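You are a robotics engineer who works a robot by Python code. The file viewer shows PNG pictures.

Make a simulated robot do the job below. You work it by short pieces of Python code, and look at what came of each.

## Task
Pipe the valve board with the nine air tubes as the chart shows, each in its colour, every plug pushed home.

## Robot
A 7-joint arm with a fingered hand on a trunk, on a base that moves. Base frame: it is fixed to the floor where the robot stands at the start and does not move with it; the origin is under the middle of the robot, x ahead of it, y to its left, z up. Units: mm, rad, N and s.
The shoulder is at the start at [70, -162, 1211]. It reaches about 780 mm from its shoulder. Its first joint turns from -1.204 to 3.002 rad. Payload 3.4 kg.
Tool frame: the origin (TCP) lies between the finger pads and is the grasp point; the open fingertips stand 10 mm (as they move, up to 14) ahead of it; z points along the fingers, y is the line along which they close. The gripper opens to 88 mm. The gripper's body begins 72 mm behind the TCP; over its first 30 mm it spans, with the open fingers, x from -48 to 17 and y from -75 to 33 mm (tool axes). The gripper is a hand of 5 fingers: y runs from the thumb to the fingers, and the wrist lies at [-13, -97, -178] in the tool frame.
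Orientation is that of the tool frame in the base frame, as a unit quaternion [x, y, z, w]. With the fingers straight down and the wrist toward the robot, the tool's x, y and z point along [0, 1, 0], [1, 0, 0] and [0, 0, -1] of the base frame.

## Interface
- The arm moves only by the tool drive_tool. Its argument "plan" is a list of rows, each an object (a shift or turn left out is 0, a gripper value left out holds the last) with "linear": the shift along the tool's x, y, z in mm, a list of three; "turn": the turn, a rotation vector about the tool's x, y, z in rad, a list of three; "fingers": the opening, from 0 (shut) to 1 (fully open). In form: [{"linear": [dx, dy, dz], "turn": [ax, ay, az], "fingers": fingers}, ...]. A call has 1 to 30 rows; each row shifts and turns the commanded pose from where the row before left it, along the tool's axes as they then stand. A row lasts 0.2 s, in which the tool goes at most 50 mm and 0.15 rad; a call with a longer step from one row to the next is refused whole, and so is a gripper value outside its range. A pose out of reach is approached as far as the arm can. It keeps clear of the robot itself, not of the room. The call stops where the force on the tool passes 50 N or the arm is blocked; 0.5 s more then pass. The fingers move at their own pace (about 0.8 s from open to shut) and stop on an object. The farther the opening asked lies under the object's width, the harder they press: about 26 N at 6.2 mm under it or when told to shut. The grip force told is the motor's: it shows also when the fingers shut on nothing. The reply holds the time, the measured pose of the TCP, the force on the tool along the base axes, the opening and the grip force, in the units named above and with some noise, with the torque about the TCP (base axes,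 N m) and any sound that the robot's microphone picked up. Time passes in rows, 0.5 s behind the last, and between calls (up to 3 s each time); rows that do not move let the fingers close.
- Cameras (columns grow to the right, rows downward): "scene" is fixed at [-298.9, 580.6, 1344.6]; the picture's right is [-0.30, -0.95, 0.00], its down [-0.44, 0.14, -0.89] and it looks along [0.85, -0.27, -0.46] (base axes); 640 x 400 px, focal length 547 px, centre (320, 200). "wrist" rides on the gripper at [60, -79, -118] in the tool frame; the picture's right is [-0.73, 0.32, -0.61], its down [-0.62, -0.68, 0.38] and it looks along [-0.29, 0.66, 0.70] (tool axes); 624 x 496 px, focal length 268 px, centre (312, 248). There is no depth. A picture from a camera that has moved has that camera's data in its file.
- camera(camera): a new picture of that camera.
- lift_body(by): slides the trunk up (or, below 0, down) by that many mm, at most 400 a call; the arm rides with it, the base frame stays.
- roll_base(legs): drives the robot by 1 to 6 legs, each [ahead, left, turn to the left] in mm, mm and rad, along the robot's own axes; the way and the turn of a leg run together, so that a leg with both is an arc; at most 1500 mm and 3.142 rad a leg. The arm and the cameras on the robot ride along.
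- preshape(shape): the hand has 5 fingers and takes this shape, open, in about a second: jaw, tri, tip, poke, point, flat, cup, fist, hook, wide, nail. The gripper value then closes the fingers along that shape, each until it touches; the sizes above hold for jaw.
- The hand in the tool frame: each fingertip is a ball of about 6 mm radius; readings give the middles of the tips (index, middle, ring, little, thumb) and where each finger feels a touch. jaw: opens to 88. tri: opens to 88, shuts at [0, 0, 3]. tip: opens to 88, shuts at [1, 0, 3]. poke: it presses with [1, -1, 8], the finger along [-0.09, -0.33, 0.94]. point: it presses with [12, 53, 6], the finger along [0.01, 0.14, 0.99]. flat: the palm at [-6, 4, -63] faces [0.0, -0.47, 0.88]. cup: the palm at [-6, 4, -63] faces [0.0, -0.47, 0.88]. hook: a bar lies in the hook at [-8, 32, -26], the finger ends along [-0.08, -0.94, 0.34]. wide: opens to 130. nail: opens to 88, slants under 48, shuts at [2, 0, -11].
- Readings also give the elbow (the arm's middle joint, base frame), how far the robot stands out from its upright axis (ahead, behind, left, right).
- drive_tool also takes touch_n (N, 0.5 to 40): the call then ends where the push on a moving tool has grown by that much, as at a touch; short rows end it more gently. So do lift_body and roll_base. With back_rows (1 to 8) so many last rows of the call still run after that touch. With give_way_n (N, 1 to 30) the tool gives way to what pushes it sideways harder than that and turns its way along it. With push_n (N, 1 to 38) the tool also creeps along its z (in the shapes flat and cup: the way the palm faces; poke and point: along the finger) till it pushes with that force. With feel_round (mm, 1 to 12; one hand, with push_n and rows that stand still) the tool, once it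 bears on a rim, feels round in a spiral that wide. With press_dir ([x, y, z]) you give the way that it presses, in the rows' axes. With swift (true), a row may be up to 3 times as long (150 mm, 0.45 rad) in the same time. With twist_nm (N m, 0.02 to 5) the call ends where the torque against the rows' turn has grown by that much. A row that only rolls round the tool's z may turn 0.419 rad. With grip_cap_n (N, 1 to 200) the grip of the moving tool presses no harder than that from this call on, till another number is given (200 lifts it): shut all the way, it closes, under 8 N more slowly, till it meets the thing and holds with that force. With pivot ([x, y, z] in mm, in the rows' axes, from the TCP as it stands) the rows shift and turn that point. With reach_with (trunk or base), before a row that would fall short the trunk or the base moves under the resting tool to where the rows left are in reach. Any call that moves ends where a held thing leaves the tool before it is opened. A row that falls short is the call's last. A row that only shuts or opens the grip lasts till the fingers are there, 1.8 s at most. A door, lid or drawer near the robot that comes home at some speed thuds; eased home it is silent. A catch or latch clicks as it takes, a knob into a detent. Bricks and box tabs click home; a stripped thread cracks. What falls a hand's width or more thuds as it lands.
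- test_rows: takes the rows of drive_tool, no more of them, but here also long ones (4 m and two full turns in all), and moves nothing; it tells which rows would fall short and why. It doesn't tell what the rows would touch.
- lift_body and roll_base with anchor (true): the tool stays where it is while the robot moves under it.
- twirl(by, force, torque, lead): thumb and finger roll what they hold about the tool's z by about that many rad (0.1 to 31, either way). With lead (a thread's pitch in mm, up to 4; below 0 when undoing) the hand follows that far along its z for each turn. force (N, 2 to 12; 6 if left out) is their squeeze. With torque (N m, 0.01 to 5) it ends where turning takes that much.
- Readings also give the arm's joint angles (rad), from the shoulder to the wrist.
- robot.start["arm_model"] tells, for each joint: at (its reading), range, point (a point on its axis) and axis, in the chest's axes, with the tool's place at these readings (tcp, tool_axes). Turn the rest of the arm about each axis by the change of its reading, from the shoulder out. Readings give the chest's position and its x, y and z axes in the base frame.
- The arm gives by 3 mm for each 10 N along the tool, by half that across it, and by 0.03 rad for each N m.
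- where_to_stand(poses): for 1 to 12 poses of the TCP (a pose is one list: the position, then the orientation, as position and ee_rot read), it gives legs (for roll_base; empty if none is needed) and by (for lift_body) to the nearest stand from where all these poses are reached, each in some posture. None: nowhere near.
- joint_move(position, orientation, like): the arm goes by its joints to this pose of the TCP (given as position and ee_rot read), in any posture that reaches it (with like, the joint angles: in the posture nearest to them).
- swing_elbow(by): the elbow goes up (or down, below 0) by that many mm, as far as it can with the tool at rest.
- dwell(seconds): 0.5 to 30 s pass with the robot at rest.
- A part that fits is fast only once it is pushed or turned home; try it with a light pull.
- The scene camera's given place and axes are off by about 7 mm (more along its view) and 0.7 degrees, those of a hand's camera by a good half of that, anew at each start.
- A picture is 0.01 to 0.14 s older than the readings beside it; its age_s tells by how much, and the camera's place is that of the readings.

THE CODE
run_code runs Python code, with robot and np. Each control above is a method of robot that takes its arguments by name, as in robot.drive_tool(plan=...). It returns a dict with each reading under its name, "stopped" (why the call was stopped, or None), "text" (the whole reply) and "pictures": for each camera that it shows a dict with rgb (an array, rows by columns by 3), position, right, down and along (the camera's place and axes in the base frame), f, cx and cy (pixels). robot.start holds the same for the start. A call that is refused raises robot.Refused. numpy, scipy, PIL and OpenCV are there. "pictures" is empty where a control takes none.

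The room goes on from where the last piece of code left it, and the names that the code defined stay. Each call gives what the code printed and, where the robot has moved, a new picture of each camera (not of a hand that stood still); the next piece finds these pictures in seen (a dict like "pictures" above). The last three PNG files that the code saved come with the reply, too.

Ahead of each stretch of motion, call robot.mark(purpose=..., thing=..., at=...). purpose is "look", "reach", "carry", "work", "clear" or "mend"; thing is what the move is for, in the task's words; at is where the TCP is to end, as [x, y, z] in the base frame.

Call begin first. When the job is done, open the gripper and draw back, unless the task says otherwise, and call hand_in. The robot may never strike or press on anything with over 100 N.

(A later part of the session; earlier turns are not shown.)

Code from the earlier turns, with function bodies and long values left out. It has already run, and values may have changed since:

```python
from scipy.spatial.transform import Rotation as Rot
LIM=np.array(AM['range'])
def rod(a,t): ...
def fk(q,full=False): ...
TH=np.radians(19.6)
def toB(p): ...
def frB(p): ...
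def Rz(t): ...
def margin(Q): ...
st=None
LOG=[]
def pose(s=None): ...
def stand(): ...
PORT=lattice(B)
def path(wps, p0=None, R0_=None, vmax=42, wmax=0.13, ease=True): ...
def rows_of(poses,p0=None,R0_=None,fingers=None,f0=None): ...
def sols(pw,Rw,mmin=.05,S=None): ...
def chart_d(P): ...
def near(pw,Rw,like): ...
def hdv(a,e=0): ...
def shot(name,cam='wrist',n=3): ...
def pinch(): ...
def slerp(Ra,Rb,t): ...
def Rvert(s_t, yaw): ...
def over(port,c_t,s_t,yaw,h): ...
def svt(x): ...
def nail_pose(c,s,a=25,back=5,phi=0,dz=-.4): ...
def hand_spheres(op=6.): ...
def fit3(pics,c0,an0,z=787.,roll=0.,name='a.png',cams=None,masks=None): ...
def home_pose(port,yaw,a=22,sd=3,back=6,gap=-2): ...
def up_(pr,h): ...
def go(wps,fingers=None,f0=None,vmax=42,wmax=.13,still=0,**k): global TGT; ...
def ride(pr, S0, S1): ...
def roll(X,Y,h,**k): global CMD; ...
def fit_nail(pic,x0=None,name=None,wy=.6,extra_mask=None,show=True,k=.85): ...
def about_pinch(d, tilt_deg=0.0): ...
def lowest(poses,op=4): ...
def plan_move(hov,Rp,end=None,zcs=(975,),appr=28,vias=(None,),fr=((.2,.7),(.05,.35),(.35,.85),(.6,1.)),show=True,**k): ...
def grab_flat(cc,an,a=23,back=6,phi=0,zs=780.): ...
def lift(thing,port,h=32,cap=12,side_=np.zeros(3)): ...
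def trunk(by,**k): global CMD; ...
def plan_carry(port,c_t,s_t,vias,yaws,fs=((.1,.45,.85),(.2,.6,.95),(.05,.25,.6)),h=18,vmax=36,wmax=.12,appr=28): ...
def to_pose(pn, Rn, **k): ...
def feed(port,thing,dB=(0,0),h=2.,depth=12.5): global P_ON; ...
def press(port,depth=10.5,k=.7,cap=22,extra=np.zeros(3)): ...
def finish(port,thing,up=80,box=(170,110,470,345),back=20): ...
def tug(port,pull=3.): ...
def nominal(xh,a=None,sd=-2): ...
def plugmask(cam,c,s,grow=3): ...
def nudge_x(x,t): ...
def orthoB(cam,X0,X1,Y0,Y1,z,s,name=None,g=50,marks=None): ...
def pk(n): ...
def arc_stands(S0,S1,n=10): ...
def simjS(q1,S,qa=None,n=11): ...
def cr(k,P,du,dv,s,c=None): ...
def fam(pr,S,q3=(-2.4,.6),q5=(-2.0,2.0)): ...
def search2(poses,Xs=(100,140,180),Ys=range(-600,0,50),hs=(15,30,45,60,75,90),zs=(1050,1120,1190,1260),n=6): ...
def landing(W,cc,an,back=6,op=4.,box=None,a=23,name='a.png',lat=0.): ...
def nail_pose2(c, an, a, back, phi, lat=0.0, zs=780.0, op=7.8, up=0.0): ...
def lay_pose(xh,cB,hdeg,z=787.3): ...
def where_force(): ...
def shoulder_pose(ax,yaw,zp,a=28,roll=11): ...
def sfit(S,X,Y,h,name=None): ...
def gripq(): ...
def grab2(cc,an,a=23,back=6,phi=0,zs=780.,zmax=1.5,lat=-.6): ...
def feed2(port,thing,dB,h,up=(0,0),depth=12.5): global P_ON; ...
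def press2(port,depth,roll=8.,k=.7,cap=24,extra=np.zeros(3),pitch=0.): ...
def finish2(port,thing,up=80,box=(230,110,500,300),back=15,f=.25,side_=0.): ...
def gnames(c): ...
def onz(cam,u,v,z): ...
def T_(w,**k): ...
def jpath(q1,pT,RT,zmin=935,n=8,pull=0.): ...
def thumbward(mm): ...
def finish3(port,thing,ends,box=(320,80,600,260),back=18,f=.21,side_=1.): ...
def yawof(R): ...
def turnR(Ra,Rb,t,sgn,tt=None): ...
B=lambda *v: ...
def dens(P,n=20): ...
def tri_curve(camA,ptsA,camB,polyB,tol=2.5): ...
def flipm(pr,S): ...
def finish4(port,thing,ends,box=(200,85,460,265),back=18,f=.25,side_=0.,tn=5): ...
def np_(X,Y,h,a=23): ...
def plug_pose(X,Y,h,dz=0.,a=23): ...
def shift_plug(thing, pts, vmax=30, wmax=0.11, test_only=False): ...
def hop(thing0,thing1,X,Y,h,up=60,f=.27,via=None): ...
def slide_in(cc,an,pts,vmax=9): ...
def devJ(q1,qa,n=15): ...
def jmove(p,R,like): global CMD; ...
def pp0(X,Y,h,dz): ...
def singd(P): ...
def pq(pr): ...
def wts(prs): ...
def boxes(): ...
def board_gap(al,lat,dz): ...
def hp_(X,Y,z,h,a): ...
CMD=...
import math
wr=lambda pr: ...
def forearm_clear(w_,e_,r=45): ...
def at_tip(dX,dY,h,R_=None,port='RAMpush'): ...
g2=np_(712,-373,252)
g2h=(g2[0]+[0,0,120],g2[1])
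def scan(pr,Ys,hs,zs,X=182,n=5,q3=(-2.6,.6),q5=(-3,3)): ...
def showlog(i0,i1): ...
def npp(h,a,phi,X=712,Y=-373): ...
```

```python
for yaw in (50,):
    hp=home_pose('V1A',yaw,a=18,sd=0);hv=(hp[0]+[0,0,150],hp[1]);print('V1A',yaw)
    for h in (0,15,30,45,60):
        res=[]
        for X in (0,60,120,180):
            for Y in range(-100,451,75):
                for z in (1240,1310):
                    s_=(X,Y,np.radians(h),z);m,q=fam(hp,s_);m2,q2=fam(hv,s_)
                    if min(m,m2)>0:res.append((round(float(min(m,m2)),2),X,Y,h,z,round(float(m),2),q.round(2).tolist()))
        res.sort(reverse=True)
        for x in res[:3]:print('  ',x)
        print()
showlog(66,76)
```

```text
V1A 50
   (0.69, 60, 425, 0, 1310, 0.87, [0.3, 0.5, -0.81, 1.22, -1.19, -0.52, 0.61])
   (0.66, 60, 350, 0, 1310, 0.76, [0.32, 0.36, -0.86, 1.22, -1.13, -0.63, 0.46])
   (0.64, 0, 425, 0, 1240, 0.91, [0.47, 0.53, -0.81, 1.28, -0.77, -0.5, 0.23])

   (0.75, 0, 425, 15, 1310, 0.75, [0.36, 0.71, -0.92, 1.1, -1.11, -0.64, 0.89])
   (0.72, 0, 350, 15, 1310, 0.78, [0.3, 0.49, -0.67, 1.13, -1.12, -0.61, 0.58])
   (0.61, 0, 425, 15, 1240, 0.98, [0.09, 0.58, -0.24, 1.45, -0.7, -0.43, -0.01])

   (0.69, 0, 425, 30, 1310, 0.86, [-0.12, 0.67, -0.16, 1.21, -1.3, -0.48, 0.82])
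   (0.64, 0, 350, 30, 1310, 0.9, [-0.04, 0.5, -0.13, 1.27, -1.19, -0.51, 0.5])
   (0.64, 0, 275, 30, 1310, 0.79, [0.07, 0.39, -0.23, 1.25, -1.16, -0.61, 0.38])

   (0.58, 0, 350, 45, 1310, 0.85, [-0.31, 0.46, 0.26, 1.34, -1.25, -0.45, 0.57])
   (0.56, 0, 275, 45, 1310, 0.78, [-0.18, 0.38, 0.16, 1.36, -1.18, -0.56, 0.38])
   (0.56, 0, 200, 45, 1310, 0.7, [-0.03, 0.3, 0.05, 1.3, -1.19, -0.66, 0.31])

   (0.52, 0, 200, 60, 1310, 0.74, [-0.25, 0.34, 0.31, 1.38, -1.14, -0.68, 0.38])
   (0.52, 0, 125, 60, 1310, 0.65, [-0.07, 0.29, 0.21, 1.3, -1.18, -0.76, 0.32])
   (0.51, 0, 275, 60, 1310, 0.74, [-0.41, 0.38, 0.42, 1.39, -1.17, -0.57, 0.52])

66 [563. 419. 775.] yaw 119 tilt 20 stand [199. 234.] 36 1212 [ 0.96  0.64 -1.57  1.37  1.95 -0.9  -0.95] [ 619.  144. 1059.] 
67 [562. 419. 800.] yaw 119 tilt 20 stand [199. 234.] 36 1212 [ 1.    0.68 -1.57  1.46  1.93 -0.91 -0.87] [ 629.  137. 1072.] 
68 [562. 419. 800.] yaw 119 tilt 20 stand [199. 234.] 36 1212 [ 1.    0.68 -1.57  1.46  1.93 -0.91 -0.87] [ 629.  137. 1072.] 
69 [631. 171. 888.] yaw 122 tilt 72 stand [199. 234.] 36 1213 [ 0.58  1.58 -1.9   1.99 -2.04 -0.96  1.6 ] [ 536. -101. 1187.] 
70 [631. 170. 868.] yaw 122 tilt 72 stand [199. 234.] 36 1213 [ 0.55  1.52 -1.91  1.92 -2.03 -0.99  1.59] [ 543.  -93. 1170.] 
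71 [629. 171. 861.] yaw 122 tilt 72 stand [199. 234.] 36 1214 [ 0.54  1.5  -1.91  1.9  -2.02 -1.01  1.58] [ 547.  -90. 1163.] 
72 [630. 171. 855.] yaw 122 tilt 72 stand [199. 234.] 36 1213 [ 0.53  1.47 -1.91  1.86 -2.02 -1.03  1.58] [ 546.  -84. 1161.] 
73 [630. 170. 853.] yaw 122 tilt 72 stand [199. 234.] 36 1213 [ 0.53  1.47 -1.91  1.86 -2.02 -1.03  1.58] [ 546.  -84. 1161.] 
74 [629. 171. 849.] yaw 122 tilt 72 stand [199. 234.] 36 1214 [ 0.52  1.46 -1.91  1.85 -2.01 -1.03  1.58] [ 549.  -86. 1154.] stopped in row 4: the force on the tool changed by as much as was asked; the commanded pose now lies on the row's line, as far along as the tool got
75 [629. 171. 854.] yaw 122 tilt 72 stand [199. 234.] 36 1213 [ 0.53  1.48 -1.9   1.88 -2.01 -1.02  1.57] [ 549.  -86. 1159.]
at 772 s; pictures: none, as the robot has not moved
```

```python
S1=(182,-305,np.radians(79),stand()[3]);p,R=pose()
Q,e,m=sols(p,R,S=S1,mmin=.1);k=np.where((np.abs(Q[:,4])<2.2)&(Q[:,2]<.3))[0];k=k[np.argsort(Q[k,2])]
for i in k[::max(1,len(k)//8)]:print(Q[i].round(2),toB(e[i]).round(),round(m[i],2))
g2=npp(258,20,2)
for dz in (100,150,190):
    pr=(g2[0]+[0,0,dz],g2[1]);Q2,e2,m2=sols(*pr,S=S1,mmin=.05);k2=np.where((np.abs(Q2[:,4])<2.2)&(Q2[:,2]<.3))[0];k2=k2[np.argsort(Q2[k2,2])];print(dz)
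    for i in k2[::max(1,len(k2)//8)]:print('   ',Q2[i].round(2),toB(e2[i]).round(),round(m2[i],2))
for z in (1130,1160,1190,1207):
    print('grasp at chest',z);Q2,e2,m2=sols(*g2,S=S1[:3]+(z,),mmin=.03);k2=np.where((np.abs(Q2[:,4])<2.2)&(Q2[:,2]<.3))[0];k2=k2[np.argsort(Q2[k2,2])]
    for i in k2[::max(1,len(k2)//6)]:print('   ',Q2[i].round(2),toB(e2[i]).round(),round(m2[i],2))
```

```text
[ 1.62  1.7  -2.24  1.88 -0.89 -0.52  1.19] [ 652. -342. 1189.] 0.33
[ 0.75  1.67 -1.46  1.88 -0.93 -0.6   1.32] [ 656. -325. 1211.] 0.64
[-0.    1.71 -0.8   1.88  2.19  0.7  -1.71] [ 659. -306. 1231.] 0.64
[-0.    1.71 -0.8   1.88 -0.95 -0.7   1.43] [ 659. -306. 1231.] 0.64
[-0.34  1.79 -0.55  1.88 -0.96 -0.79  1.53] [ 659. -285. 1248.] 0.63
[-0.34  1.79 -0.55  1.88  2.19  0.79 -1.61] [ 659. -285. 1248.] 0.63
[-0.9   2.23 -0.47  1.88 -0.84 -1.23  1.94] [ 630. -163. 1297.] 0.18
[-0.53  1.87 -0.46  1.88 -0.95 -0.88  1.62] [ 657. -263. 1264.] 0.53
[-0.53  1.87 -0.46  1.88  2.19  0.88 -1.53] [ 657. -263. 1264.] 0.53
[-0.83  2.14 -0.45  1.88 -0.88 -1.15  1.86] [ 639. -188. 1294.] 0.27
[-0.65  1.96 -0.43  1.88 -0.93 -0.97  1.7 ] [ 653. -239. 1277.] 0.44
[-0.75  2.05 -0.43  1.88 -0.91 -1.06  1.78] [ 647. -214. 1287.] 0.35
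100
    [ 0.79  1.81 -1.91  1.25 -0.69  1.35  0.66] [ 645. -365. 1234.] 0.06
    [ 0.49  1.79 -1.73  1.25 -0.57  1.3   0.6 ] [ 649. -349. 1241.] 0.11
    [ 0.17  1.79 -1.53  1.25 -0.45  1.26  0.52] [ 653. -331. 1246.] 0.15
    [-0.15  1.8  -1.33  1.25 -0.32  1.23  0.44] [ 656. -313. 1249.] 0.18
    [-0.43  1.82 -1.17  1.25 -0.19  1.21  0.35] [ 658. -294. 1249.] 0.2
    [-0.67  1.85 -1.05  1.25 -0.06  1.2   0.27] [ 659. -276. 1248.] 0.21
    [-0.87  1.89 -0.97  1.25  0.08  1.2   0.18] [ 660. -258. 1244.] 0.21
    [-1.04  1.93 -0.92  1.25  0.21  1.21  0.09] [ 659. -240. 1237.] 0.11
150
    [ 0.26  1.93 -1.54  1.35 -0.5   1.33  0.56] [ 642. -344. 1286.] 0.08
    [ 0.04  1.93 -1.45  1.35 -0.38  1.29  0.48] [ 645. -324. 1290.] 0.12
    [-0.16  1.95 -1.36  1.35 -0.26  1.27  0.39] [ 648. -304. 1292.] 0.15
    [-0.36  1.96 -1.29  1.35 -0.13  1.25  0.3 ] [ 650. -284. 1292.] 0.16
    [-0.54  1.99 -1.23  1.35 -0.01  1.24  0.21] [ 651. -264. 1289.] 0.17
    [-0.71  2.01 -1.18  1.35  0.12  1.25  0.12] [ 652. -245. 1283.] 0.17
    [-0.86  2.04 -1.15  1.35  0.24  1.26  0.03] [ 652. -226. 1275.] 0.15
    [-1.01  2.08 -1.13  1.35  0.37  1.29 -0.06] [ 651. -209. 1265.] 0.12
190
    [ 0.13  2.03 -1.46  1.4  -0.42  1.36  0.51] [ 633. -333. 1319.] 0.05
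    [-0.05  2.04 -1.42  1.4  -0.3   1.33  0.42] [ 636. -312. 1322.] 0.08
    [-0.21  2.06 -1.37  1.4  -0.19  1.31  0.33] [ 639. -292. 1323.] 0.11
    [-0.37  2.07 -1.34  1.4  -0.07  1.3   0.24] [ 640. -271. 1321.] 0.12
    [-0.53  2.09 -1.31  1.4   0.05  1.3   0.14] [ 642. -251. 1316.] 0.12
    [-0.67  2.11 -1.29  1.4   0.17  1.31  0.05] [ 643. -231. 1309.] 0.11
    [-0.81  2.13 -1.27  1.4   0.29  1.33 -0.04] [ 643. -212. 1299.] 0.09
    [-0.95  2.16 -1.26  1.4   0.4   1.36 -0.13] [ 643. -195. 1287.] 0.06
grasp at chest 1130
    [ 1.19  1.79 -2.23  1.19 -0.78  1.38  0.7 ] [ 643. -373. 1131.] 0.04
    [ 0.9   1.75 -2.07  1.19 -0.67  1.33  0.64] [ 648. -358. 1139.] 0.09
    [ 0.53  1.73 -1.8   1.19 -0.54  1.28  0.57] [ 652. -342. 1145.] 0.13
    [ 0.08  1.72 -1.48  1.19 -0.42  1.24  0.5 ] [ 656. -325. 1149.] 0.17
    [-0.33  1.74 -1.18  1.19 -0.29  1.22  0.42] [ 659. -308. 1151.] 0.2
    [-0.66  1.77 -0.97  1.19 -0.15  1.2   0.34] [ 660. -290. 1151.] 0.21
    [-0.9   1.81 -0.85  1.19 -0.02  1.19  0.25] [ 661. -273. 1149.] 0.22
    [-1.09  1.86 -0.78  1.19  0.12  1.2   0.17] [ 661. -255. 1144.] 0.06
grasp at chest 1160
    [ 1.3   1.68 -2.51  1.1  -0.63  1.3   0.6 ] [ 651. -348. 1143.] 0.06
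    [ 0.75  1.64 -2.07  1.1  -0.51  1.26  0.53] [ 655. -333. 1148.] 0.15
    [-0.28  1.63 -1.16  1.1  -0.37  1.23  0.46] [ 658. -317. 1151.] 0.19
    [-0.89  1.67 -0.67  1.1  -0.24  1.21  0.39] [ 660. -301. 1152.] 0.21
grasp at chest 1190
    [ 0.84  1.51 -2.33  0.99 -0.32  1.23  0.43] [ 656. -310. 1149.] 0.18
    [-0.23  1.52 -1.14  0.99 -0.46  1.25  0.49] [ 654. -324. 1147.] 0.16
    [-0.81  1.48 -0.44  0.99 -0.59  1.29  0.55] [ 650. -337. 1144.] 0.13
    [-0.96  1.42 -0.18  0.99 -0.72  1.33  0.61] [ 646. -350. 1139.] 0.08
    [-0.99  1.37 -0.03  0.99 -0.84  1.38  0.66] [ 642. -361. 1132.] 0.04
grasp at chest 1207
    [ 0.82  1.42 -2.46  0.91 -0.16  1.23  0.34] [ 655. -293. 1147.] 0.11
    [ 0.52  1.45 -2.04  0.91 -0.29  1.24  0.41] [ 654. -306. 1147.] 0.17
    [ 0.06  1.46 -1.46  0.91 -0.43  1.26  0.47] [ 651. -318. 1146.] 0.15
    [-0.35  1.44 -0.93  0.91 -0.56  1.29  0.53] [ 649. -330. 1143.] 0.12
    [-0.6   1.4  -0.57  0.91 -0.69  1.33  0.58] [ 645. -342. 1139.] 0.09
    [-0.72  1.36 -0.33  0.91 -0.81  1.37  0.62] [ 641. -353. 1133.] 0.05
at 772 s; pictures: none, as the robot has not moved
```

```python
robot.mark(purpose='reach',thing='last red tube plug for V1 A',at=g2[0].tolist())
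print([np.round(s,2).tolist() for s in arc_stands(stand(),S1,4)])
r=roll(182,-305,79,anchor=True);print(r['stopped'],st.get('heard'),toB(np.array(st['elbow'])).round(),st['joint angles'],st['stands out'])
```

```text
[[177.38, -377.69, 0.85], [183.17, -353.85, 1.03], [184.72, -329.38, 1.2], [182.0, -305.0, 1.38]]
t 776.5 stop None p [689.6 302.6 974.5] F [0.7, 0.2, 0.5] open 22.4 grip 0.0 q [-0.15  1.74 -0.67  1.9  -0.93 -0.73  1.43] marg 0.61
  stand [ 176.35 -307.26    1.39 1206.1 ] tcp [751.  54. 974.]
None None [ 659. -297. 1236.] [-0.15, 1.738, -0.667, 1.899, -0.929, -0.728, 1.428] [478.0, 261.0, 261.0, 535.0]
at 776 s; pictures: scene, wrist
```

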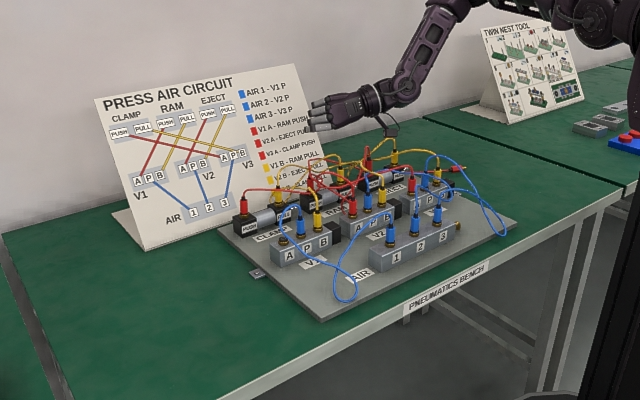

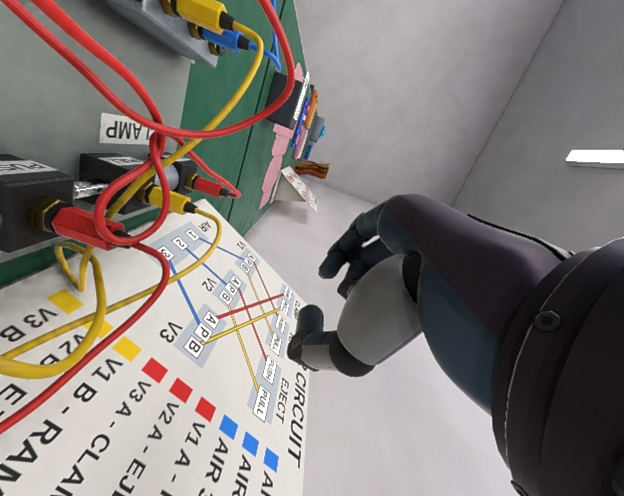

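```python
S0=stand();qa=np.array(st['joint angles'])
for dz in (150,190,220):
    pr=(g2[0]+[0,0,dz],g2[1]);q1=near(*pr,np.array([-.55,2.0,-1.23,1.35,0,1.24,.2]));low,dev,cl,P=devJ(q1,qa,n=11)
    print(dz,q1.round(2),round(low),cl,lowest(P,8));print('   ',[toB(x[0]).round().tolist() for x in P])
# drive alternative
p,R=CMD;pr=(g2[0]+[0,0,150],g2[1])
w=[(B(745,-40,1015),slerp(R,pr[1],.22)),(B(725,-230,1005),slerp(R,pr[1],.68)),pr];T_(w);P=path(w,*CMD);print(lowest(P,8))
print(robot.test_rows(plan=rows_of(P,*CMD)[:30])['text'])
qq=qa.copy()
for x in P:
    Q,e,m=sols(*x,mmin=-.2);i=np.linalg.norm(Q-qq,axis=1).argmin();qq=Q[i];print(qq.round(2),round(m[i],2))
```

```text
150 [-0.51  1.99 -1.26  1.37 -0.01  1.23  0.21] 809 -7.3 [ 932.  914.  865.  831.  812.  809.  833.  886. 9999. 9999. 9999.]
    [[740.0, 54.0, 978.0], [754.0, 10.0, 921.0], [763.0, -43.0, 877.0], [767.0, -101.0, 846.0], [766.0, -161.0, 829.0], [760.0, -217.0, 824.0], [751.0, -266.0, 831.0], [739.0, -307.0, 847.0], [727.0, -338.0, 870.0], [715.0, -358.0, 897.0], [705.0, -368.0, 928.0]]
190 [-0.5   2.1  -1.34  1.42  0.05  1.29  0.14] 821 -7.3 [ 932.  914.  866.  834.  821.  823.  858. 9999. 9999. 9999. 9999.]
    [[740.0, 54.0, 978.0], [754.0, 8.0, 921.0], [764.0, -49.0, 878.0], [768.0, -111.0, 851.0], [767.0, -173.0, 838.0], [761.0, -230.0, 839.0], [751.0, -280.0, 851.0], [739.0, -320.0, 873.0], [727.0, -348.0, 901.0], [715.0, -364.0, 933.0], [705.0, -368.0, 968.0]]
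220 [-0.4   2.16 -1.4   1.44  0.    1.33  0.16] 831 -6.1 [ 932.  917.  871.  843.  831.  836.  874. 9999. 9999. 9999. 9999.]
    [[740.0, 54.0, 978.0], [754.0, 9.0, 924.0], [765.0, -47.0, 884.0], [770.0, -108.0, 859.0], [770.0, -170.0, 849.0], [765.0, -228.0, 852.0], [756.0, -279.0, 868.0], [744.0, -319.0, 892.0], [730.0, -347.0, 924.0], [717.0, -363.0, 959.0], [704.0, -368.0, 998.0]]
15 every row is in reach
[ 946.  977. 1007. 1013. 1011. 1010. 1008. 1007. 1006. 1004. 1001.  995. 9999. 9999. 9999.]
every row is in reach
fingertips at the last pose, as now bent (base frame): [[777.0, -110.0, 936.0], [793.0, -89.0, 961.0], [794.0, -73.0, 962.0], [794.0, -63.0, 964.0], [810.0, -105.0, 938.0]]
[-0.07  1.83 -0.79  1.93 -0.98 -0.69  1.55] 0.59
[ 0.    1.98 -0.94  1.97 -1.15 -0.61  1.81] 0.54
[ 0.01  2.13 -1.02  1.98 -1.42 -0.57  2.15] 0.44
[-0.04  2.23 -1.09  1.97 -1.71 -0.62  2.48] 0.33
[-0.13  2.3  -1.14  1.93 -1.91 -0.72  2.69] 0.26
[-0.23  2.36 -1.19  1.88 -2.04 -0.85  2.83] 0.18
[-0.35  2.39 -1.24  1.83 -2.13 -0.99  2.9 ] 0.1
[-0.47  2.4  -1.29  1.77 -2.19 -1.13  2.93] 0.07
[-0.48  2.38 -1.32  1.72 -2.33 -1.17  3.  ] 0.0
[-0.5   2.36 -1.34  1.66 -2.45 -1.22  3.05] -0.05
[-0.58  2.3  -1.34  1.6  -2.54 -1.24  3.05] -0.05
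[-0.67  2.23 -1.31  1.54 -2.61 -1.26  3.06] -0.06
[-0.78  2.17 -1.27  1.47 -2.68 -1.27  3.06] -0.06
[-0.91  2.11 -1.2   1.4  -2.75 -1.28  3.07] -0.07
[-0.98  2.08 -1.15  1.37 -2.77 -1.28  3.08] -0.07
at 776 s; pictures: scene, wrist
```

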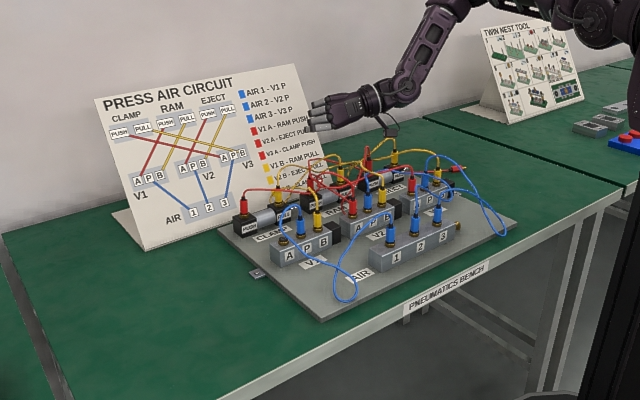

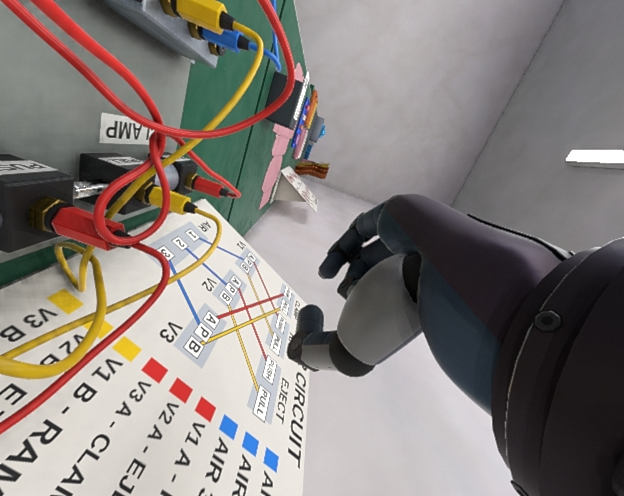

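```python
pr=(g2[0]+[0,0,140],g2[1]);qT=near(*pr,np.array([-.55,2.0,-1.23,1.35,0,1.24,.2]));print(qT.round(2))
rng=np.random.default_rng(0)
def cost(qm,show=False):
    l1,d1,c1_,P1=devJ(qm,qa,n=8);l2,d2,c2_,P2=devJ(qT,qm,n=8);P=P1+P2
    Hs,Hr,Hn=hand_spheres(8);lo=[]
    for p_,R_ in P[1:]:
        Xb=(p_+Hs@R_.T)@Rz(TH);k=(Xb[:,0]>440)&(Xb[:,0]<850)&(Xb[:,1]>-275)
        lo.append((Xb[k,2]-Hr[k]).min() if k.any() else 9999)
    ch=min((chart_d(p_+Hs@R_.T)-Hr).min() for p_,R_ in P)
    L=sum(np.linalg.norm(P[i+1][0]-P[i][0]) for i in range(len(P)-1))
    need=np.array([938,945]+[950]*(len(lo)-2))
    c=L+200*(np.linalg.norm(qm-qa)+np.linalg.norm(qT-qm))+10*np.maximum(0,need-np.array(lo)).max()+10*max(0,50-ch)+3000*max(0,.2-margin(qm[None]).min())
    if show:print(np.round(lo),round(ch),round(L),[toB(x[0]).round().tolist() for x in P])
    return c
qm=np.array([0.2,2.0,-1.5,1.7,-.3,.8,.7]);cb=cost(qm)
for it in range(900):
    qn=qm+rng.normal(size=7)*(.15 if it<500 else .05);c=cost(qn)
    if c<cb:qm,cb=qn,c
print(qm.round(2),cb);cost(qm,True)
```

```text
[-0.56  1.97 -1.22  1.35  0.01  1.22  0.2 ]
[ 0.08  2.35 -0.93  1.94 -0.71  0.72  0.6 ] 1119.0271491456435
[ 952.  955.  952.  956.  967.  987. 1013. 1013.  989.  969.  953.  952.  949. 9999. 9999.] 146 471 [[740.0, 54.0, 978.0], [739.0, 43.0, 971.0], [739.0, 24.0, 968.0], [740.0, -3.0, 969.0], [740.0, -35.0, 976.0], [738.0, -72.0, 988.0], [733.0, -112.0, 1006.0], [724.0, -153.0, 1029.0], [724.0, -153.0, 1029.0], [725.0, -183.0, 1001.0], [723.0, -215.0, 977.0], [719.0, -246.0, 958.0], [715.0, -278.0, 942.0], [711.0, -308.0, 931.0], [707.0, -339.0, 923.0], [705.0, -368.0, 918.0]]
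at 776 s; pictures: none, as the robot has not moved
```

```python
c_=frB([S0[0],S0[1],S0[3]]);Rc_=Rz(TH+S0[2]);p_,R_=fk(qm);pm=(c_+Rc_@p_,Rc_@R_)
r=jmove(*pm,qm);print(r['stopped'])
qa=np.array(st['joint angles']);low,dev,cl,P=devJ(qT,qa,n=9);lo=lowest(P,8);print(lo,stand())
if lo.min()>940 and not r['stopped']:
    r=jmove(*pr,qT);print(r['stopped'],stand())
```

```text
t 779.4 stop None p [ 732.7   99.1 1028.7] F [0.4, 0.5, -0.3] open 22.4 grip 0.1 q [ 0.09  2.37 -0.92  1.99 -0.74  0.71  0.64] marg 0.19
  elbow [ 580. -311. 1412.] tcp [ 723.5 -152.4 1028.7] None
None
[1014.  993.  975.  960.  964.  957. 9999. 9999. 9999.] (np.float64(176.3473697768565), np.float64(-307.25939395368306), np.float64(1.3909154666091115), 1206.7)
t 781.0 stop None p [ 794.3 -109.6  914.1] F [-0.2, -0.4, -0.3] open 22.4 grip 0.1 q [-0.51  1.97 -1.25  1.36 -0.02  1.22  0.22] marg 0.2
  elbow [ 653. -267. 1284.] tcp [ 711.5 -369.7  914.1] None
None (np.float64(176.3473697768565), np.float64(-307.25939395368306), np.float64(1.3909154666091115), 1205.1)
at 781 s; pictures: scene, wrist
```

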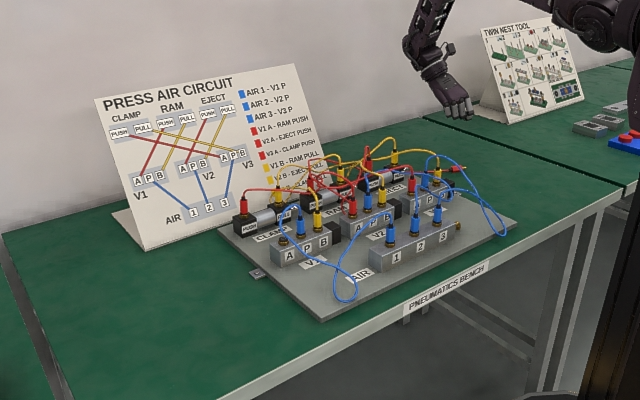

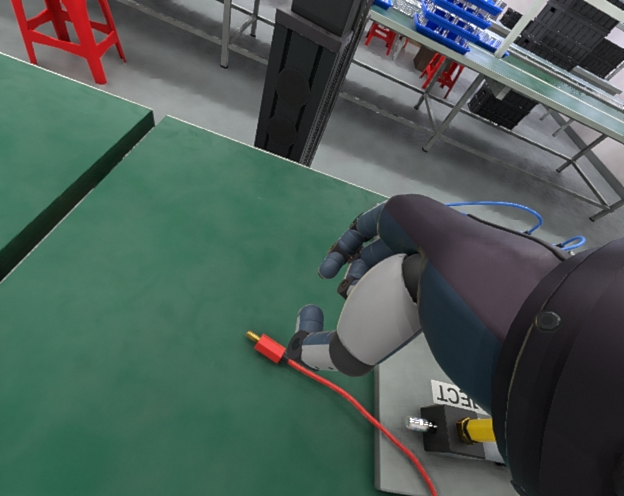

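```python
W=shot('W%d'%len(LOG));cc,an=fit3([W],B(712,-373,787),np.radians(252)+TH,name='a.png');hh=np.degrees(an-TH);print(toB(cc).round(1),hh.round(1))
S0=stand()
for dh,a,phi in ((0,23,0),(0,20,0),(0,20,2),(5,20,0),(5,20,2),(5,21,1)):
    g=nail_pose(cc,hdv(an+np.radians(dh)),a,6,phi)
    print(dh,a,phi,[(z,round(float(fam(g,S0[:3]+(z,))[0]),2)) for z in (1100,1120,1140)],fam(g,S0[:3]+(1120,))[1].round(2))
```

```text
lying [ 790.1 -111.4] heading 270.5 cost 12.4
[ 707. -370.  787.] 250.9
0 23 0 [(1100, 0.08), (1120, 0.08), (1140, 0.07)] [-1.    1.79 -0.79  1.09  0.06  1.33  0.32]
0 20 0 [(1100, 0.1), (1120, 0.1), (1140, 0.11)] [-0.65  1.75 -1.02  1.11 -0.03  1.31  0.34]
0 20 2 [(1100, 0.15), (1120, 0.16), (1140, 0.17)] [-0.56  1.77 -1.1   1.16 -0.05  1.25  0.37]
5 20 0 [(1100, 0.13), (1120, 0.14), (1140, 0.14)] [-0.89  1.81 -0.88  1.15  0.02  1.27  0.24]
5 20 2 [(1100, 0.19), (1120, 0.2), (1140, 0.2)] [-0.8   1.82 -0.95  1.2   0.01  1.22  0.27]
5 21 1 [(1100, 0.15), (1120, 0.16), (1140, 0.16)] [-0.87  1.81 -0.89  1.17  0.    1.25  0.27]
at 781 s; pictures: a.png
```

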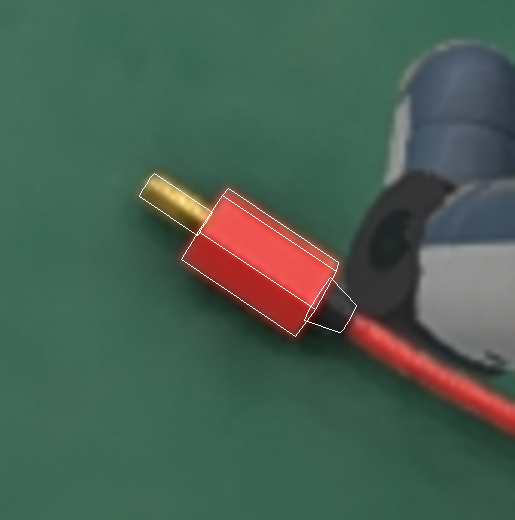

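```python
trunk(-75)
g,Rp=nail_pose(cc,hdv(an+np.radians(3)),21,6,np.radians(0)+1);w=[(g+[0,0,26],Rp)]
if T_(w):
    go(w,fingers=.27)
    W=shot('W%d'%len(LOG));cc,an=fit3([W],cc,an,name='a.png');print(toB(cc).round(1),np.degrees(an-TH).round(1));landing(W,cc,an+np.radians(3),op=7.8,a=21,name='b.png');print(stand())
```

```text
t 782.4 stop None p [ 795.2 -109.1  840.5] F [0.1, -0.2, -0.4] open 22.4 grip 0.2 q [-0.53  1.98 -1.23  1.36 -0.    1.22  0.21] marg 0.2
1 every row is in reach
t 783.1 stop None p [ 789.6 -108.6  799.4] F [-0.1, 0.5, -0.1] open 24.2 grip 0.0 q [-0.58  1.84 -1.11  1.27 -0.05  1.22  0.34] marg 0.19
  err [ 0.4 -0.9 -2.3] [-7. -1. -4.] elbow [ 658. -277. 1174.] 
lying [ 791.  -111.2] heading 270.8 cost 17.1
[ 707.8 -370.1  787. ] 251.2
(np.float64(176.44157552213525), np.float64(-307.2929391106581), np.float64(1.3909154666091115), 1130.9)
at 783 s; pictures: scene, wrist, a.png, b.png
```

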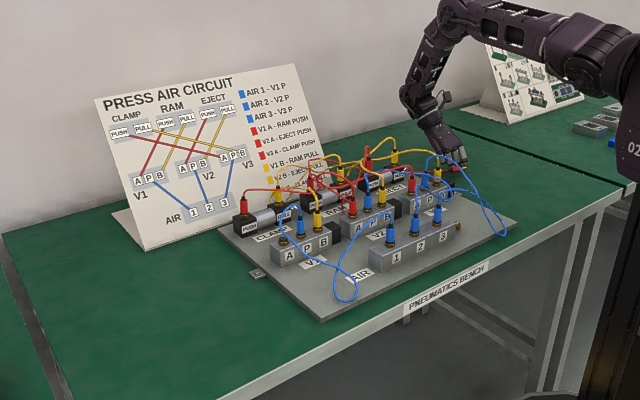

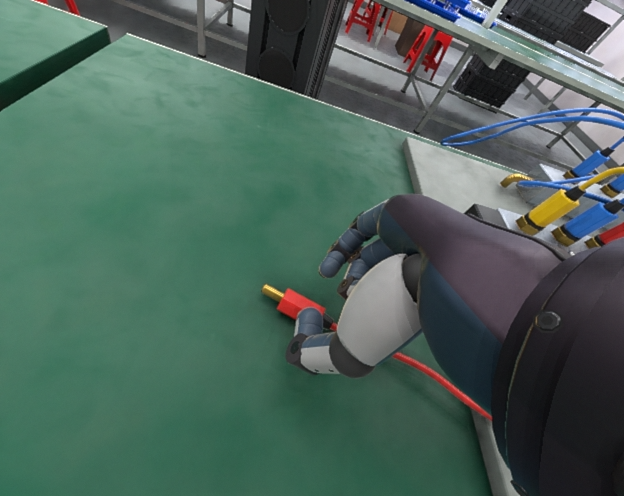

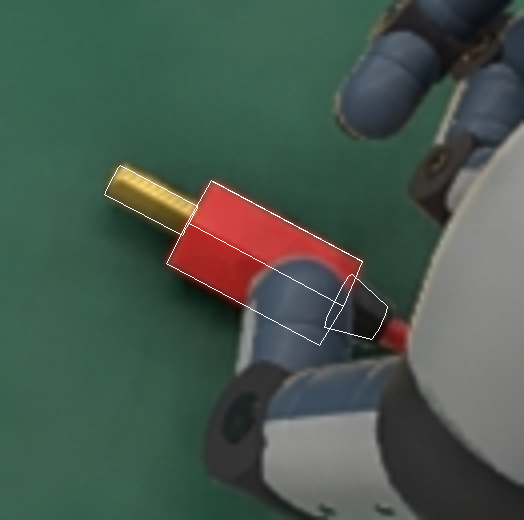

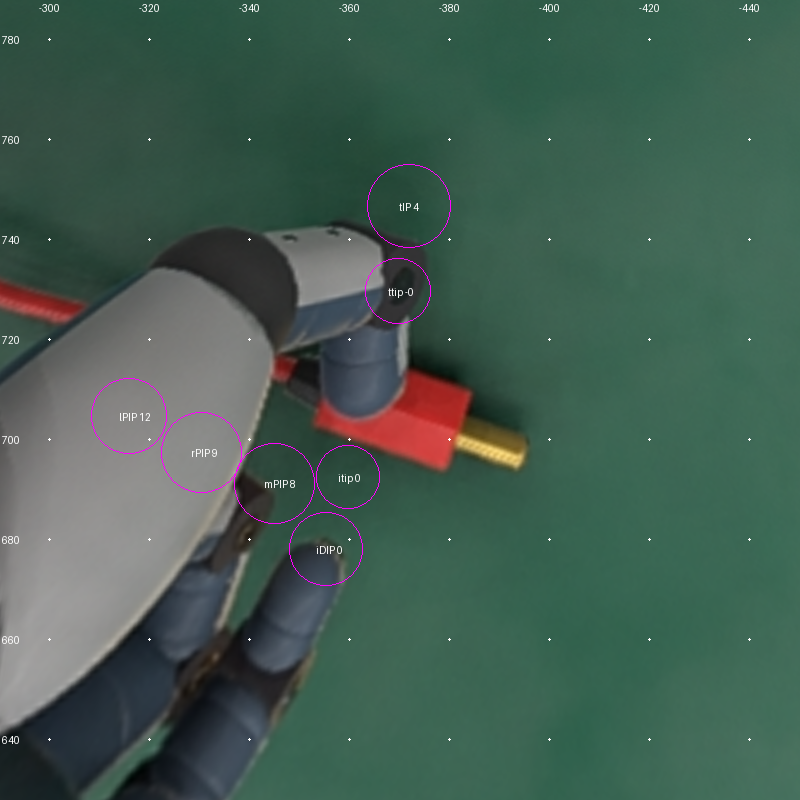

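```python
ok=grab2(cc,an+np.radians(2),a=21.5,phi=0.5);print(ok,pinch())
W=shot('W%d'%len(LOG));xh=fit_nail(W,name='a.png')
```

```text
t 784.3 stop None p [ 790.1 -106.9  776.5] F [0.5, 0.6, -0.7] open 24.2 grip 0.1 q [-0.6   1.76 -1.02  1.19 -0.13  1.24  0.41] marg 0.18
  err [-0.5  0.7 -0.2] [-8. -7. -0.] elbow [ 662. -292. 1150.] 
pinch along -7.2 lat 0.3 up 0.7 tips z [np.float64(786.7), np.float64(788.7)]
t 785.1 stop None p [ 790.  -107.8  775.5] F [0.0, 0.0, 1.3] open 24.3 grip 0.0 q [-0.6   1.75 -1.02  1.18 -0.14  1.24  0.41] marg 0.18
pinch along -6.3 lat 0.5 up -0.3 tips z [np.float64(785.7), np.float64(787.8)]
[[-2.4, 14.4, -5.6], None, None, None, [-1.7, -14.4, -4.8]]
t 786.6 stop None p [ 789.9 -107.6  775.1] F [0.5, -0.2, 3.0] open 13.1 grip 4.5 q [-0.6   1.75 -1.01  1.18 -0.14  1.24  0.41] marg 0.17
   [3.1, 10.9, -11.1] [2.1, -13.9, -12.6]
   index centre [  3.1  10.9 -11.1] z 786.4 touch-centre (tool) [-1.5 -0.6  2.1] elev -71.0
   thumb centre [  2.1 -13.9 -12.6] z 787.8 touch-centre (tool) [-0.4  5.1  2.7] elev -28.0
sum of normals -98.77105598670272
False [ 791.12 -105.52  787.08]
held c [  8.4  -0.8 -10.3] a 23.2 side 1.4 roll -27.0 ahead 5.9 off [-0.2  0.8] cost [np.float64(10.4), np.float64(10.4), np.float64(10.5), np.float64(10.8)] tips [[32.7, -0.2, 0.2], [32.7, -0.2, 0.2], [32.7, -0.2, 0.2]]
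   ray correction 1.2
at 787 s; pictures: scene, wrist, a.png
```

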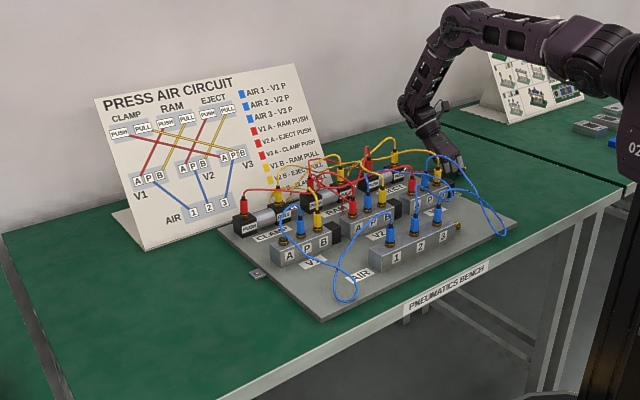

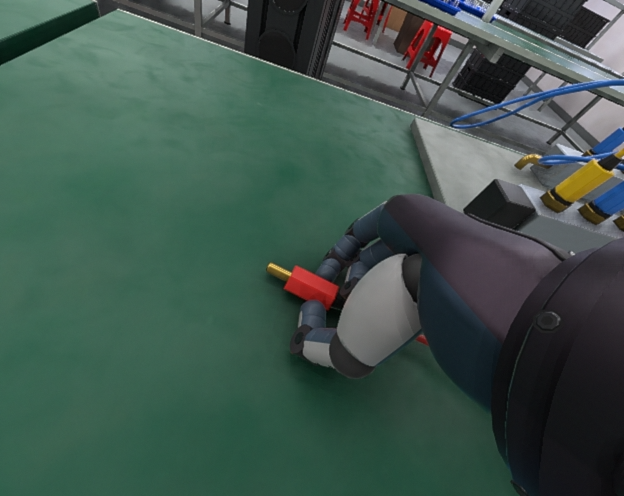

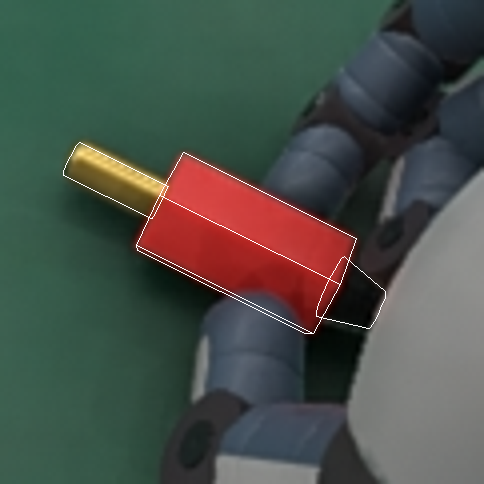

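```python
xh=lift('last red tube plug to V1 A','V1A');print(gripq())
```

```text
t 788.1 stop None p [ 790.6 -105.5  806.4] F [0.2, 0.6, -0.9] open 10.9 grip 5.4 q [-0.58  1.85 -1.12  1.26 -0.05  1.25  0.35] marg 0.17
  moved [ 0.7  2.1 31.3] asked [ 0.  0. 32.]  [3.0, 10.8, -10.8] [2.1, -13.9, -12.6] 
   index centre [  3.   10.8 -10.8] z 817.4 touch-centre (tool) [ 0.  -4.8 -1.5] elev 17.0
   thumb centre [  2.1 -13.9 -12.6] z 819.1 touch-centre (tool) [0.  4.5 0.7] elev -9.0
held c [  8.7  -0.7 -10.6] a 23.0 side 1.6 roll 26.0 ahead 6.1 off [-0.4  1.4] cost [np.float64(11.0), np.float64(11.0), np.float64(11.1), np.float64(11.1)] tips [[33.1, 0.1, -0.2], [33.0, 0.1, -0.2], [32.9, 0.3, 0.0]]
   ray correction 1.5
7.872768866946199
at 788 s; pictures: scene, wrist, a.png
```

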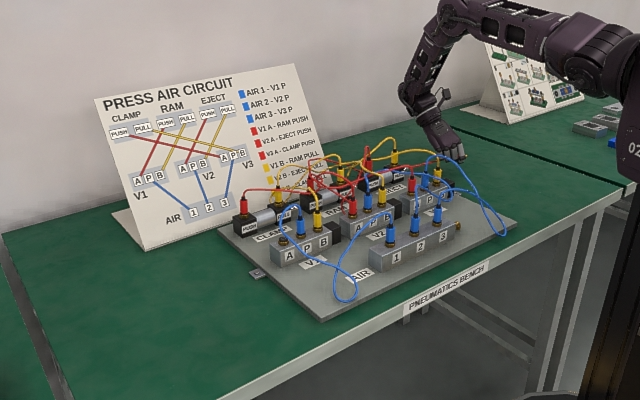

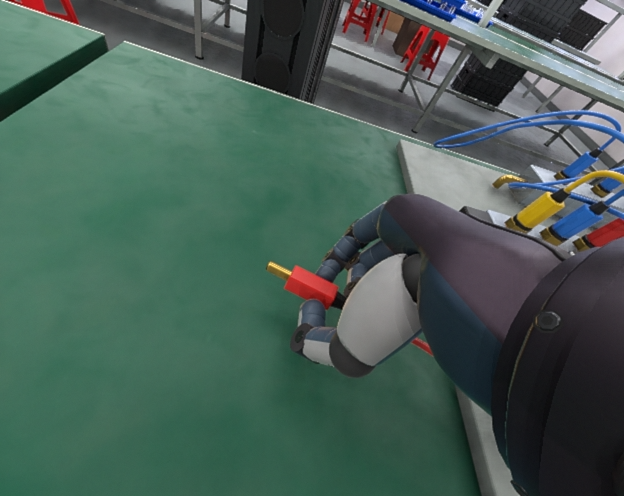

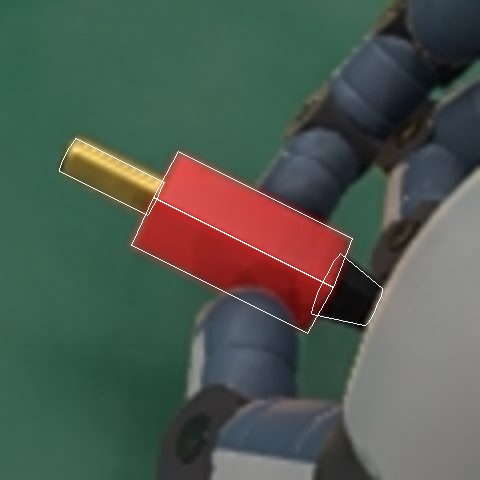

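```python
c_t,s_t=nominal(xh,21,0);YAW=48;ph,Ri=over('V1A',c_t,s_t,YAW,18)
Sa=stand()[:3]+(1310.,);S2=(15,235,np.radians(48),1310.)
for dz in (-33.5,60,150,215):
    Q,e,m=sols(ph+[0,0,dz],Ri,S=S2,mmin=.1);k=np.where((Q[:,5]<0)&(Q[:,4]<1.0)&(Q[:,4]>-2.2)&(Q[:,2]<.6))[0];k=k[np.argsort(Q[k,2])];print(dz)
    for i in k[::max(1,len(k)//7)]:print('   ',Q[i].round(2),toB(e[i]).round(),round(m[i],2))
A=ride((ph+[0,0,215],Ri),S2,Sa);print(toB(A[0]).round(),yawof(A[1]))
ANCH=PORT['RAMpush']+[0,0,45];tail=xh[:3]-svt(xh)*22
print(np.round([s for s in arc_stands(Sa,S2,5)],2))
```

```text
-33.5
    [ 0.21  0.96 -1.09  1.43 -0.56 -1.29  0.95] [ 394.   60. 1120.] 0.12
    [ 0.01  0.87 -0.72  1.43 -0.69 -1.18  0.79] [ 361.   48. 1096.] 0.23
    [-0.12  0.73 -0.42  1.43 -0.81 -1.05  0.64] [ 326.   47. 1071.] 0.36
    [-0.17  0.58 -0.18  1.43 -0.92 -0.91  0.49] [ 291.   56. 1048.] 0.5
    [-0.19  0.42  0.04  1.43 -1.01 -0.76  0.35] [ 259.   77. 1029.] 0.65
    [-0.16  0.27  0.24  1.43 -1.08 -0.6   0.21] [ 231.  106. 1013.] 0.67
    [-0.11  0.12  0.44  1.43 -1.12 -0.44  0.04] [ 211.  142. 1004.] 0.52
60
    [-0.17  1.01 -0.44  1.83 -0.54 -1.29  0.53] [ 367.    7. 1133.] 0.12
    [-0.23  0.92 -0.3   1.83 -0.58 -1.23  0.43] [ 347.    7. 1114.] 0.18
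    [-0.26  0.82 -0.18  1.83 -0.62 -1.17  0.34] [ 327.   10. 1097.] 0.25
    [-0.28  0.73 -0.08  1.83 -0.64 -1.1   0.24] [ 307.   16. 1080.] 0.31
    [-0.28  0.63  0.01  1.83 -0.67 -1.04  0.14] [ 288.   26. 1064.] 0.38
    [-0.28  0.54  0.1   1.83 -0.68 -0.97  0.03] [ 269.   39. 1049.] 0.45
    [-0.26  0.44  0.18  1.83 -0.69 -0.9  -0.07] [ 252.   55. 1036.] 0.52
    [-0.24  0.35  0.26  1.83 -0.68 -0.83 -0.19] [ 236.   73. 1024.] 0.59
    [-0.21  0.26  0.34  1.83 -0.67 -0.76 -0.31] [ 222.   94. 1015.] 0.66
    [-0.17  0.17  0.42  1.83 -0.64 -0.69 -0.44] [ 210.  117. 1008.] 0.57
    [-0.13  0.09  0.51  1.83 -0.59 -0.63 -0.59] [ 200.  142. 1003.] 0.49
    [-0.08  0.01  0.6   1.83 -0.52 -0.57 -0.76] [ 192.  167. 1000.] 0.41
150
    [-0.32  0.88  0.04  2.1  -0.41 -1.3   0.08] [ 335.   -6. 1116.] 0.11
    [-0.31  0.78  0.11  2.1  -0.43 -1.25 -0.03] [ 316.    4. 1095.] 0.16
    [-0.29  0.68  0.18  2.1  -0.44 -1.2  -0.15] [ 299.   17. 1074.] 0.21
    [-0.27  0.57  0.24  2.1  -0.44 -1.15 -0.27] [ 282.   34. 1056.] 0.27
    [-0.23  0.47  0.3   2.1  -0.44 -1.1  -0.39] [ 266.   54. 1040.] 0.32
    [-0.2   0.37  0.37  2.1  -0.43 -1.04 -0.51] [ 251.   77. 1027.] 0.37
    [-0.15  0.28  0.43  2.1  -0.41 -1.   -0.64] [ 239.  102. 1016.] 0.41
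    [-0.11  0.18  0.5   2.1  -0.39 -0.95 -0.78] [ 228.  128. 1008.] 0.41
    [-0.05  0.09  0.57  2.1  -0.35 -0.9  -0.92] [ 219.  157. 1003.] 0.41
215
    [-0.14  0.51  0.38  2.24 -0.3  -1.28 -0.57] [ 292.   64. 1045.] 0.13
    [-0.09  0.41  0.43  2.24 -0.3  -1.24 -0.7 ] [ 280.   90. 1031.] 0.17
    [-0.04  0.31  0.48  2.24 -0.29 -1.21 -0.82] [ 269.  117. 1020.] 0.21
    [ 0.01  0.22  0.54  2.24 -0.28 -1.17 -0.95] [ 260.  146. 1012.] 0.24
[ 721.  -18. 1101.] 79.69358589617167
[[ 176.35 -307.26    1.39]
 [ 108.14 -181.41    1.25]
 [  57.94  -47.36    1.11]
 [  26.69   92.33    0.98]
 [  15.    235.      0.84]]
at 788 s; pictures: none, as the robot has not moved
```

```python
def pitched(Rr,deg):
    y=Rr[:,1].copy();y[2]=0;y/=np.linalg.norm(y);R1=rod(y,np.radians(deg))@Rr
    return R1 if (R1[2,2]-Rr[2,2])*deg>0 else rod(y,-np.radians(deg))@Rr
qa=np.array(st['joint angles']);S0=Sa
for S2 in [(15,235,48),(10,290,38),(20,330,28)]:
    S2=(S2[0],S2[1],np.radians(S2[2]),1310.);print('S2',np.round(S2,2),'home',fam((ph-[0,0,33.5],Ri),S2,q5=(-2,1)))
    for yaw,pit,dX in ((48,0,0),(62,10,0),(70,15,10)):
        RA=pitched(Rvert(s_t,yaw),pit);pA=ph+frB(np.array([dX,0,205.]));m,q=fam((pA,RA),S2,q3=(-1.5,.3),q5=(-2,1))
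        if q is None:print('  none');continue
        A=ride((pA,RA),S2,Sa);low,dev,cl,P=devJ(q,qa,n=9)
        print('  ',yaw,pit,round(m,2),q.round(2),'A at S1',toB(A[0]).round(),round(yawof(A[1])),'low',lowest(P),'chord',[int(np.linalg.norm(x[0]+x[1]@tail-ANCH)) for x in P],'cl',cl)
        print('       ',[toB(x[0]).round().astype(int).tolist() for x in P])
```

```text
S2 [  15.    235.      0.84 1310.  ] home (np.float64(0.7318389559547187), array([-0.18,  0.34,  0.14,  1.43, -1.05, -0.68,  0.28]))
   48 0 0.09 [-0.24  0.71  0.27  2.23 -0.3  -1.33 -0.3 ] A at S1 [ 721.  -18. 1091.] 80 low [9999.  959.  852.  839.  865.  919.  971. 1014. 1054.] chord [414, 341, 267, 199, 151, 138, 161, 199, 239] cl -8.0
        [[700, -364, 988], [670, -296, 901], [642, -204, 851], [623, -105, 842], [621, -17, 871], [637, 43, 927], [667, 63, 994], [700, 40, 1054], [721, -17, 1092]]
   62 10 0.29 [-0.61  0.99  0.26  2.22 -0.47 -1.08  0.07] A at S1 [ 721.  -18. 1091.] 94 low [9999. 9999.  864.  840.  847.  882.  941.  988. 1030.] chord [414, 359, 302, 245, 192, 152, 144, 178, 238] cl -0.2
        [[700, -364, 988], [674, -314, 914], [647, -247, 863], [627, -169, 842], [620, -91, 852], [629, -27, 891], [653, 13, 951], [687, 17, 1022], [721, -17, 1092]]
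   70 15 0.11 [ 0.16  1.65 -1.05  2.15 -0.66 -1.31  0.82] A at S1 [ 729.  -12. 1091.] 102 low [9999. 9999. 9999.  896.  878.  898.  941.  995. 1019.] chord [414, 387, 349, 300, 244, 189, 158, 177, 235] cl 17.4
        [[700, -364, 988], [711, -346, 944], [723, -312, 911], [735, -264, 893], [745, -204, 893], [749, -141, 915], [748, -81, 958], [742, -36, 1020], [730, -12, 1092]]
S2 [  10.    290.      0.66 1310.  ] home (np.float64(0.8025043743458018), array([-0.11,  0.41,  0.  ,  1.39, -1.04, -0.61,  0.31]))
   48 0 0.26 [-0.08  0.5   0.3   2.18 -0.23 -1.16 -0.64] A at S1 [ 702.   35. 1091.] 90 low [9999.  926.  850.  844.  879.  929.  973. 1018. 1054.] chord [414, 334, 256, 194, 164, 172, 197, 221, 235] cl -0.5
        [[700, -364, 988], [662, -286, 897], [625, -182, 848], [600, -71, 845], [595, 24, 884], [611, 87, 947], [643, 108, 1014], [678, 87, 1067], [703, 35, 1092]]
   62 10 0.35 [-0.5   1.23  0.04  2.16 -0.48 -1.03  0.27] A at S1 [ 702.   35. 1091.] 104 low [9999. 9999.  891.  852.  854.  883.  936.  991. 1030.] chord [414, 362, 304, 244, 184, 139, 133, 172, 233] cl -3.2
        [[700, -364, 988], [686, -319, 924], [671, -258, 878], [659, -185, 856], [652, -109, 861], [654, -40, 892], [664, 13, 947], [682, 39, 1017], [703, 35, 1092]]
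   70 15 0.43 [-0.68  1.33  0.09  2.08 -0.71 -0.91  0.51] A at S1 [ 710.   42. 1091.] 112 low [9999. 9999.  902.  856.  851.  873.  923.  981. 1019.] chord [414, 370, 319, 262, 200, 144, 122, 159, 230] cl -1.0
        [[700, -364, 988], [691, -328, 930], [681, -276, 885], [673, -211, 860], [669, -139, 859], [671, -67, 884], [679, -7, 935], [693, 32, 1007], [710, 42, 1092]]
S2 [  20.    330.      0.49 1310.  ] home (np.float64(0.8416654425970056), array([-0.04,  0.44, -0.16,  1.36, -1.04, -0.57,  0.32]))
   48 0 0.33 [ 0.04  0.35  0.26  2.15 -0.16 -1.09 -0.88] A at S1 [ 660.   88. 1091.] 100 low [9999.  924.  847.  844.  882.  923.  971. 1018. 1054.] chord [414, 332, 255, 200, 185, 204, 231, 249, 251] cl -1.3
        [[700, -364, 988], [656, -282, 893], [613, -172, 844], [582, -55, 844], [571, 45, 886], [582, 112, 952], [609, 139, 1020], [640, 127, 1070], [661, 88, 1092]]
   62 10 0.38 [-0.05  1.31 -0.45  2.13 -0.49 -0.99  0.33] A at S1 [ 660.   88. 1091.] 114 low [9999. 9999.  905.  861.  859.  884.  934.  991. 1030.] chord [414, 366, 310, 247, 183, 134, 134, 183, 249] cl -7.3
        [[700, -364, 988], [692, -324, 930], [682, -266, 887], [674, -195, 865], [666, -116, 867], [661, -40, 894], [658, 25, 946], [658, 70, 1014], [661, 88, 1092]]
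   70 15 0.46 [ 0.07  1.42 -0.69  2.05 -0.74 -0.88  0.58] A at S1 [ 666.   96. 1091.] 122 low [9999. 9999.  921.  868.  861.  879.  925.  984. 1019.] chord [414, 377, 329, 269, 202, 139, 118, 167, 246] cl 8.1
        [[700, -364, 988], [698, -335, 938], [696, -289, 898], [695, -225, 873], [692, -150, 870], [688, -71, 891], [682, 3, 938], [675, 62, 1007], [667, 96, 1092]]
at 788 s; pictures: none, as the robot has not moved
```

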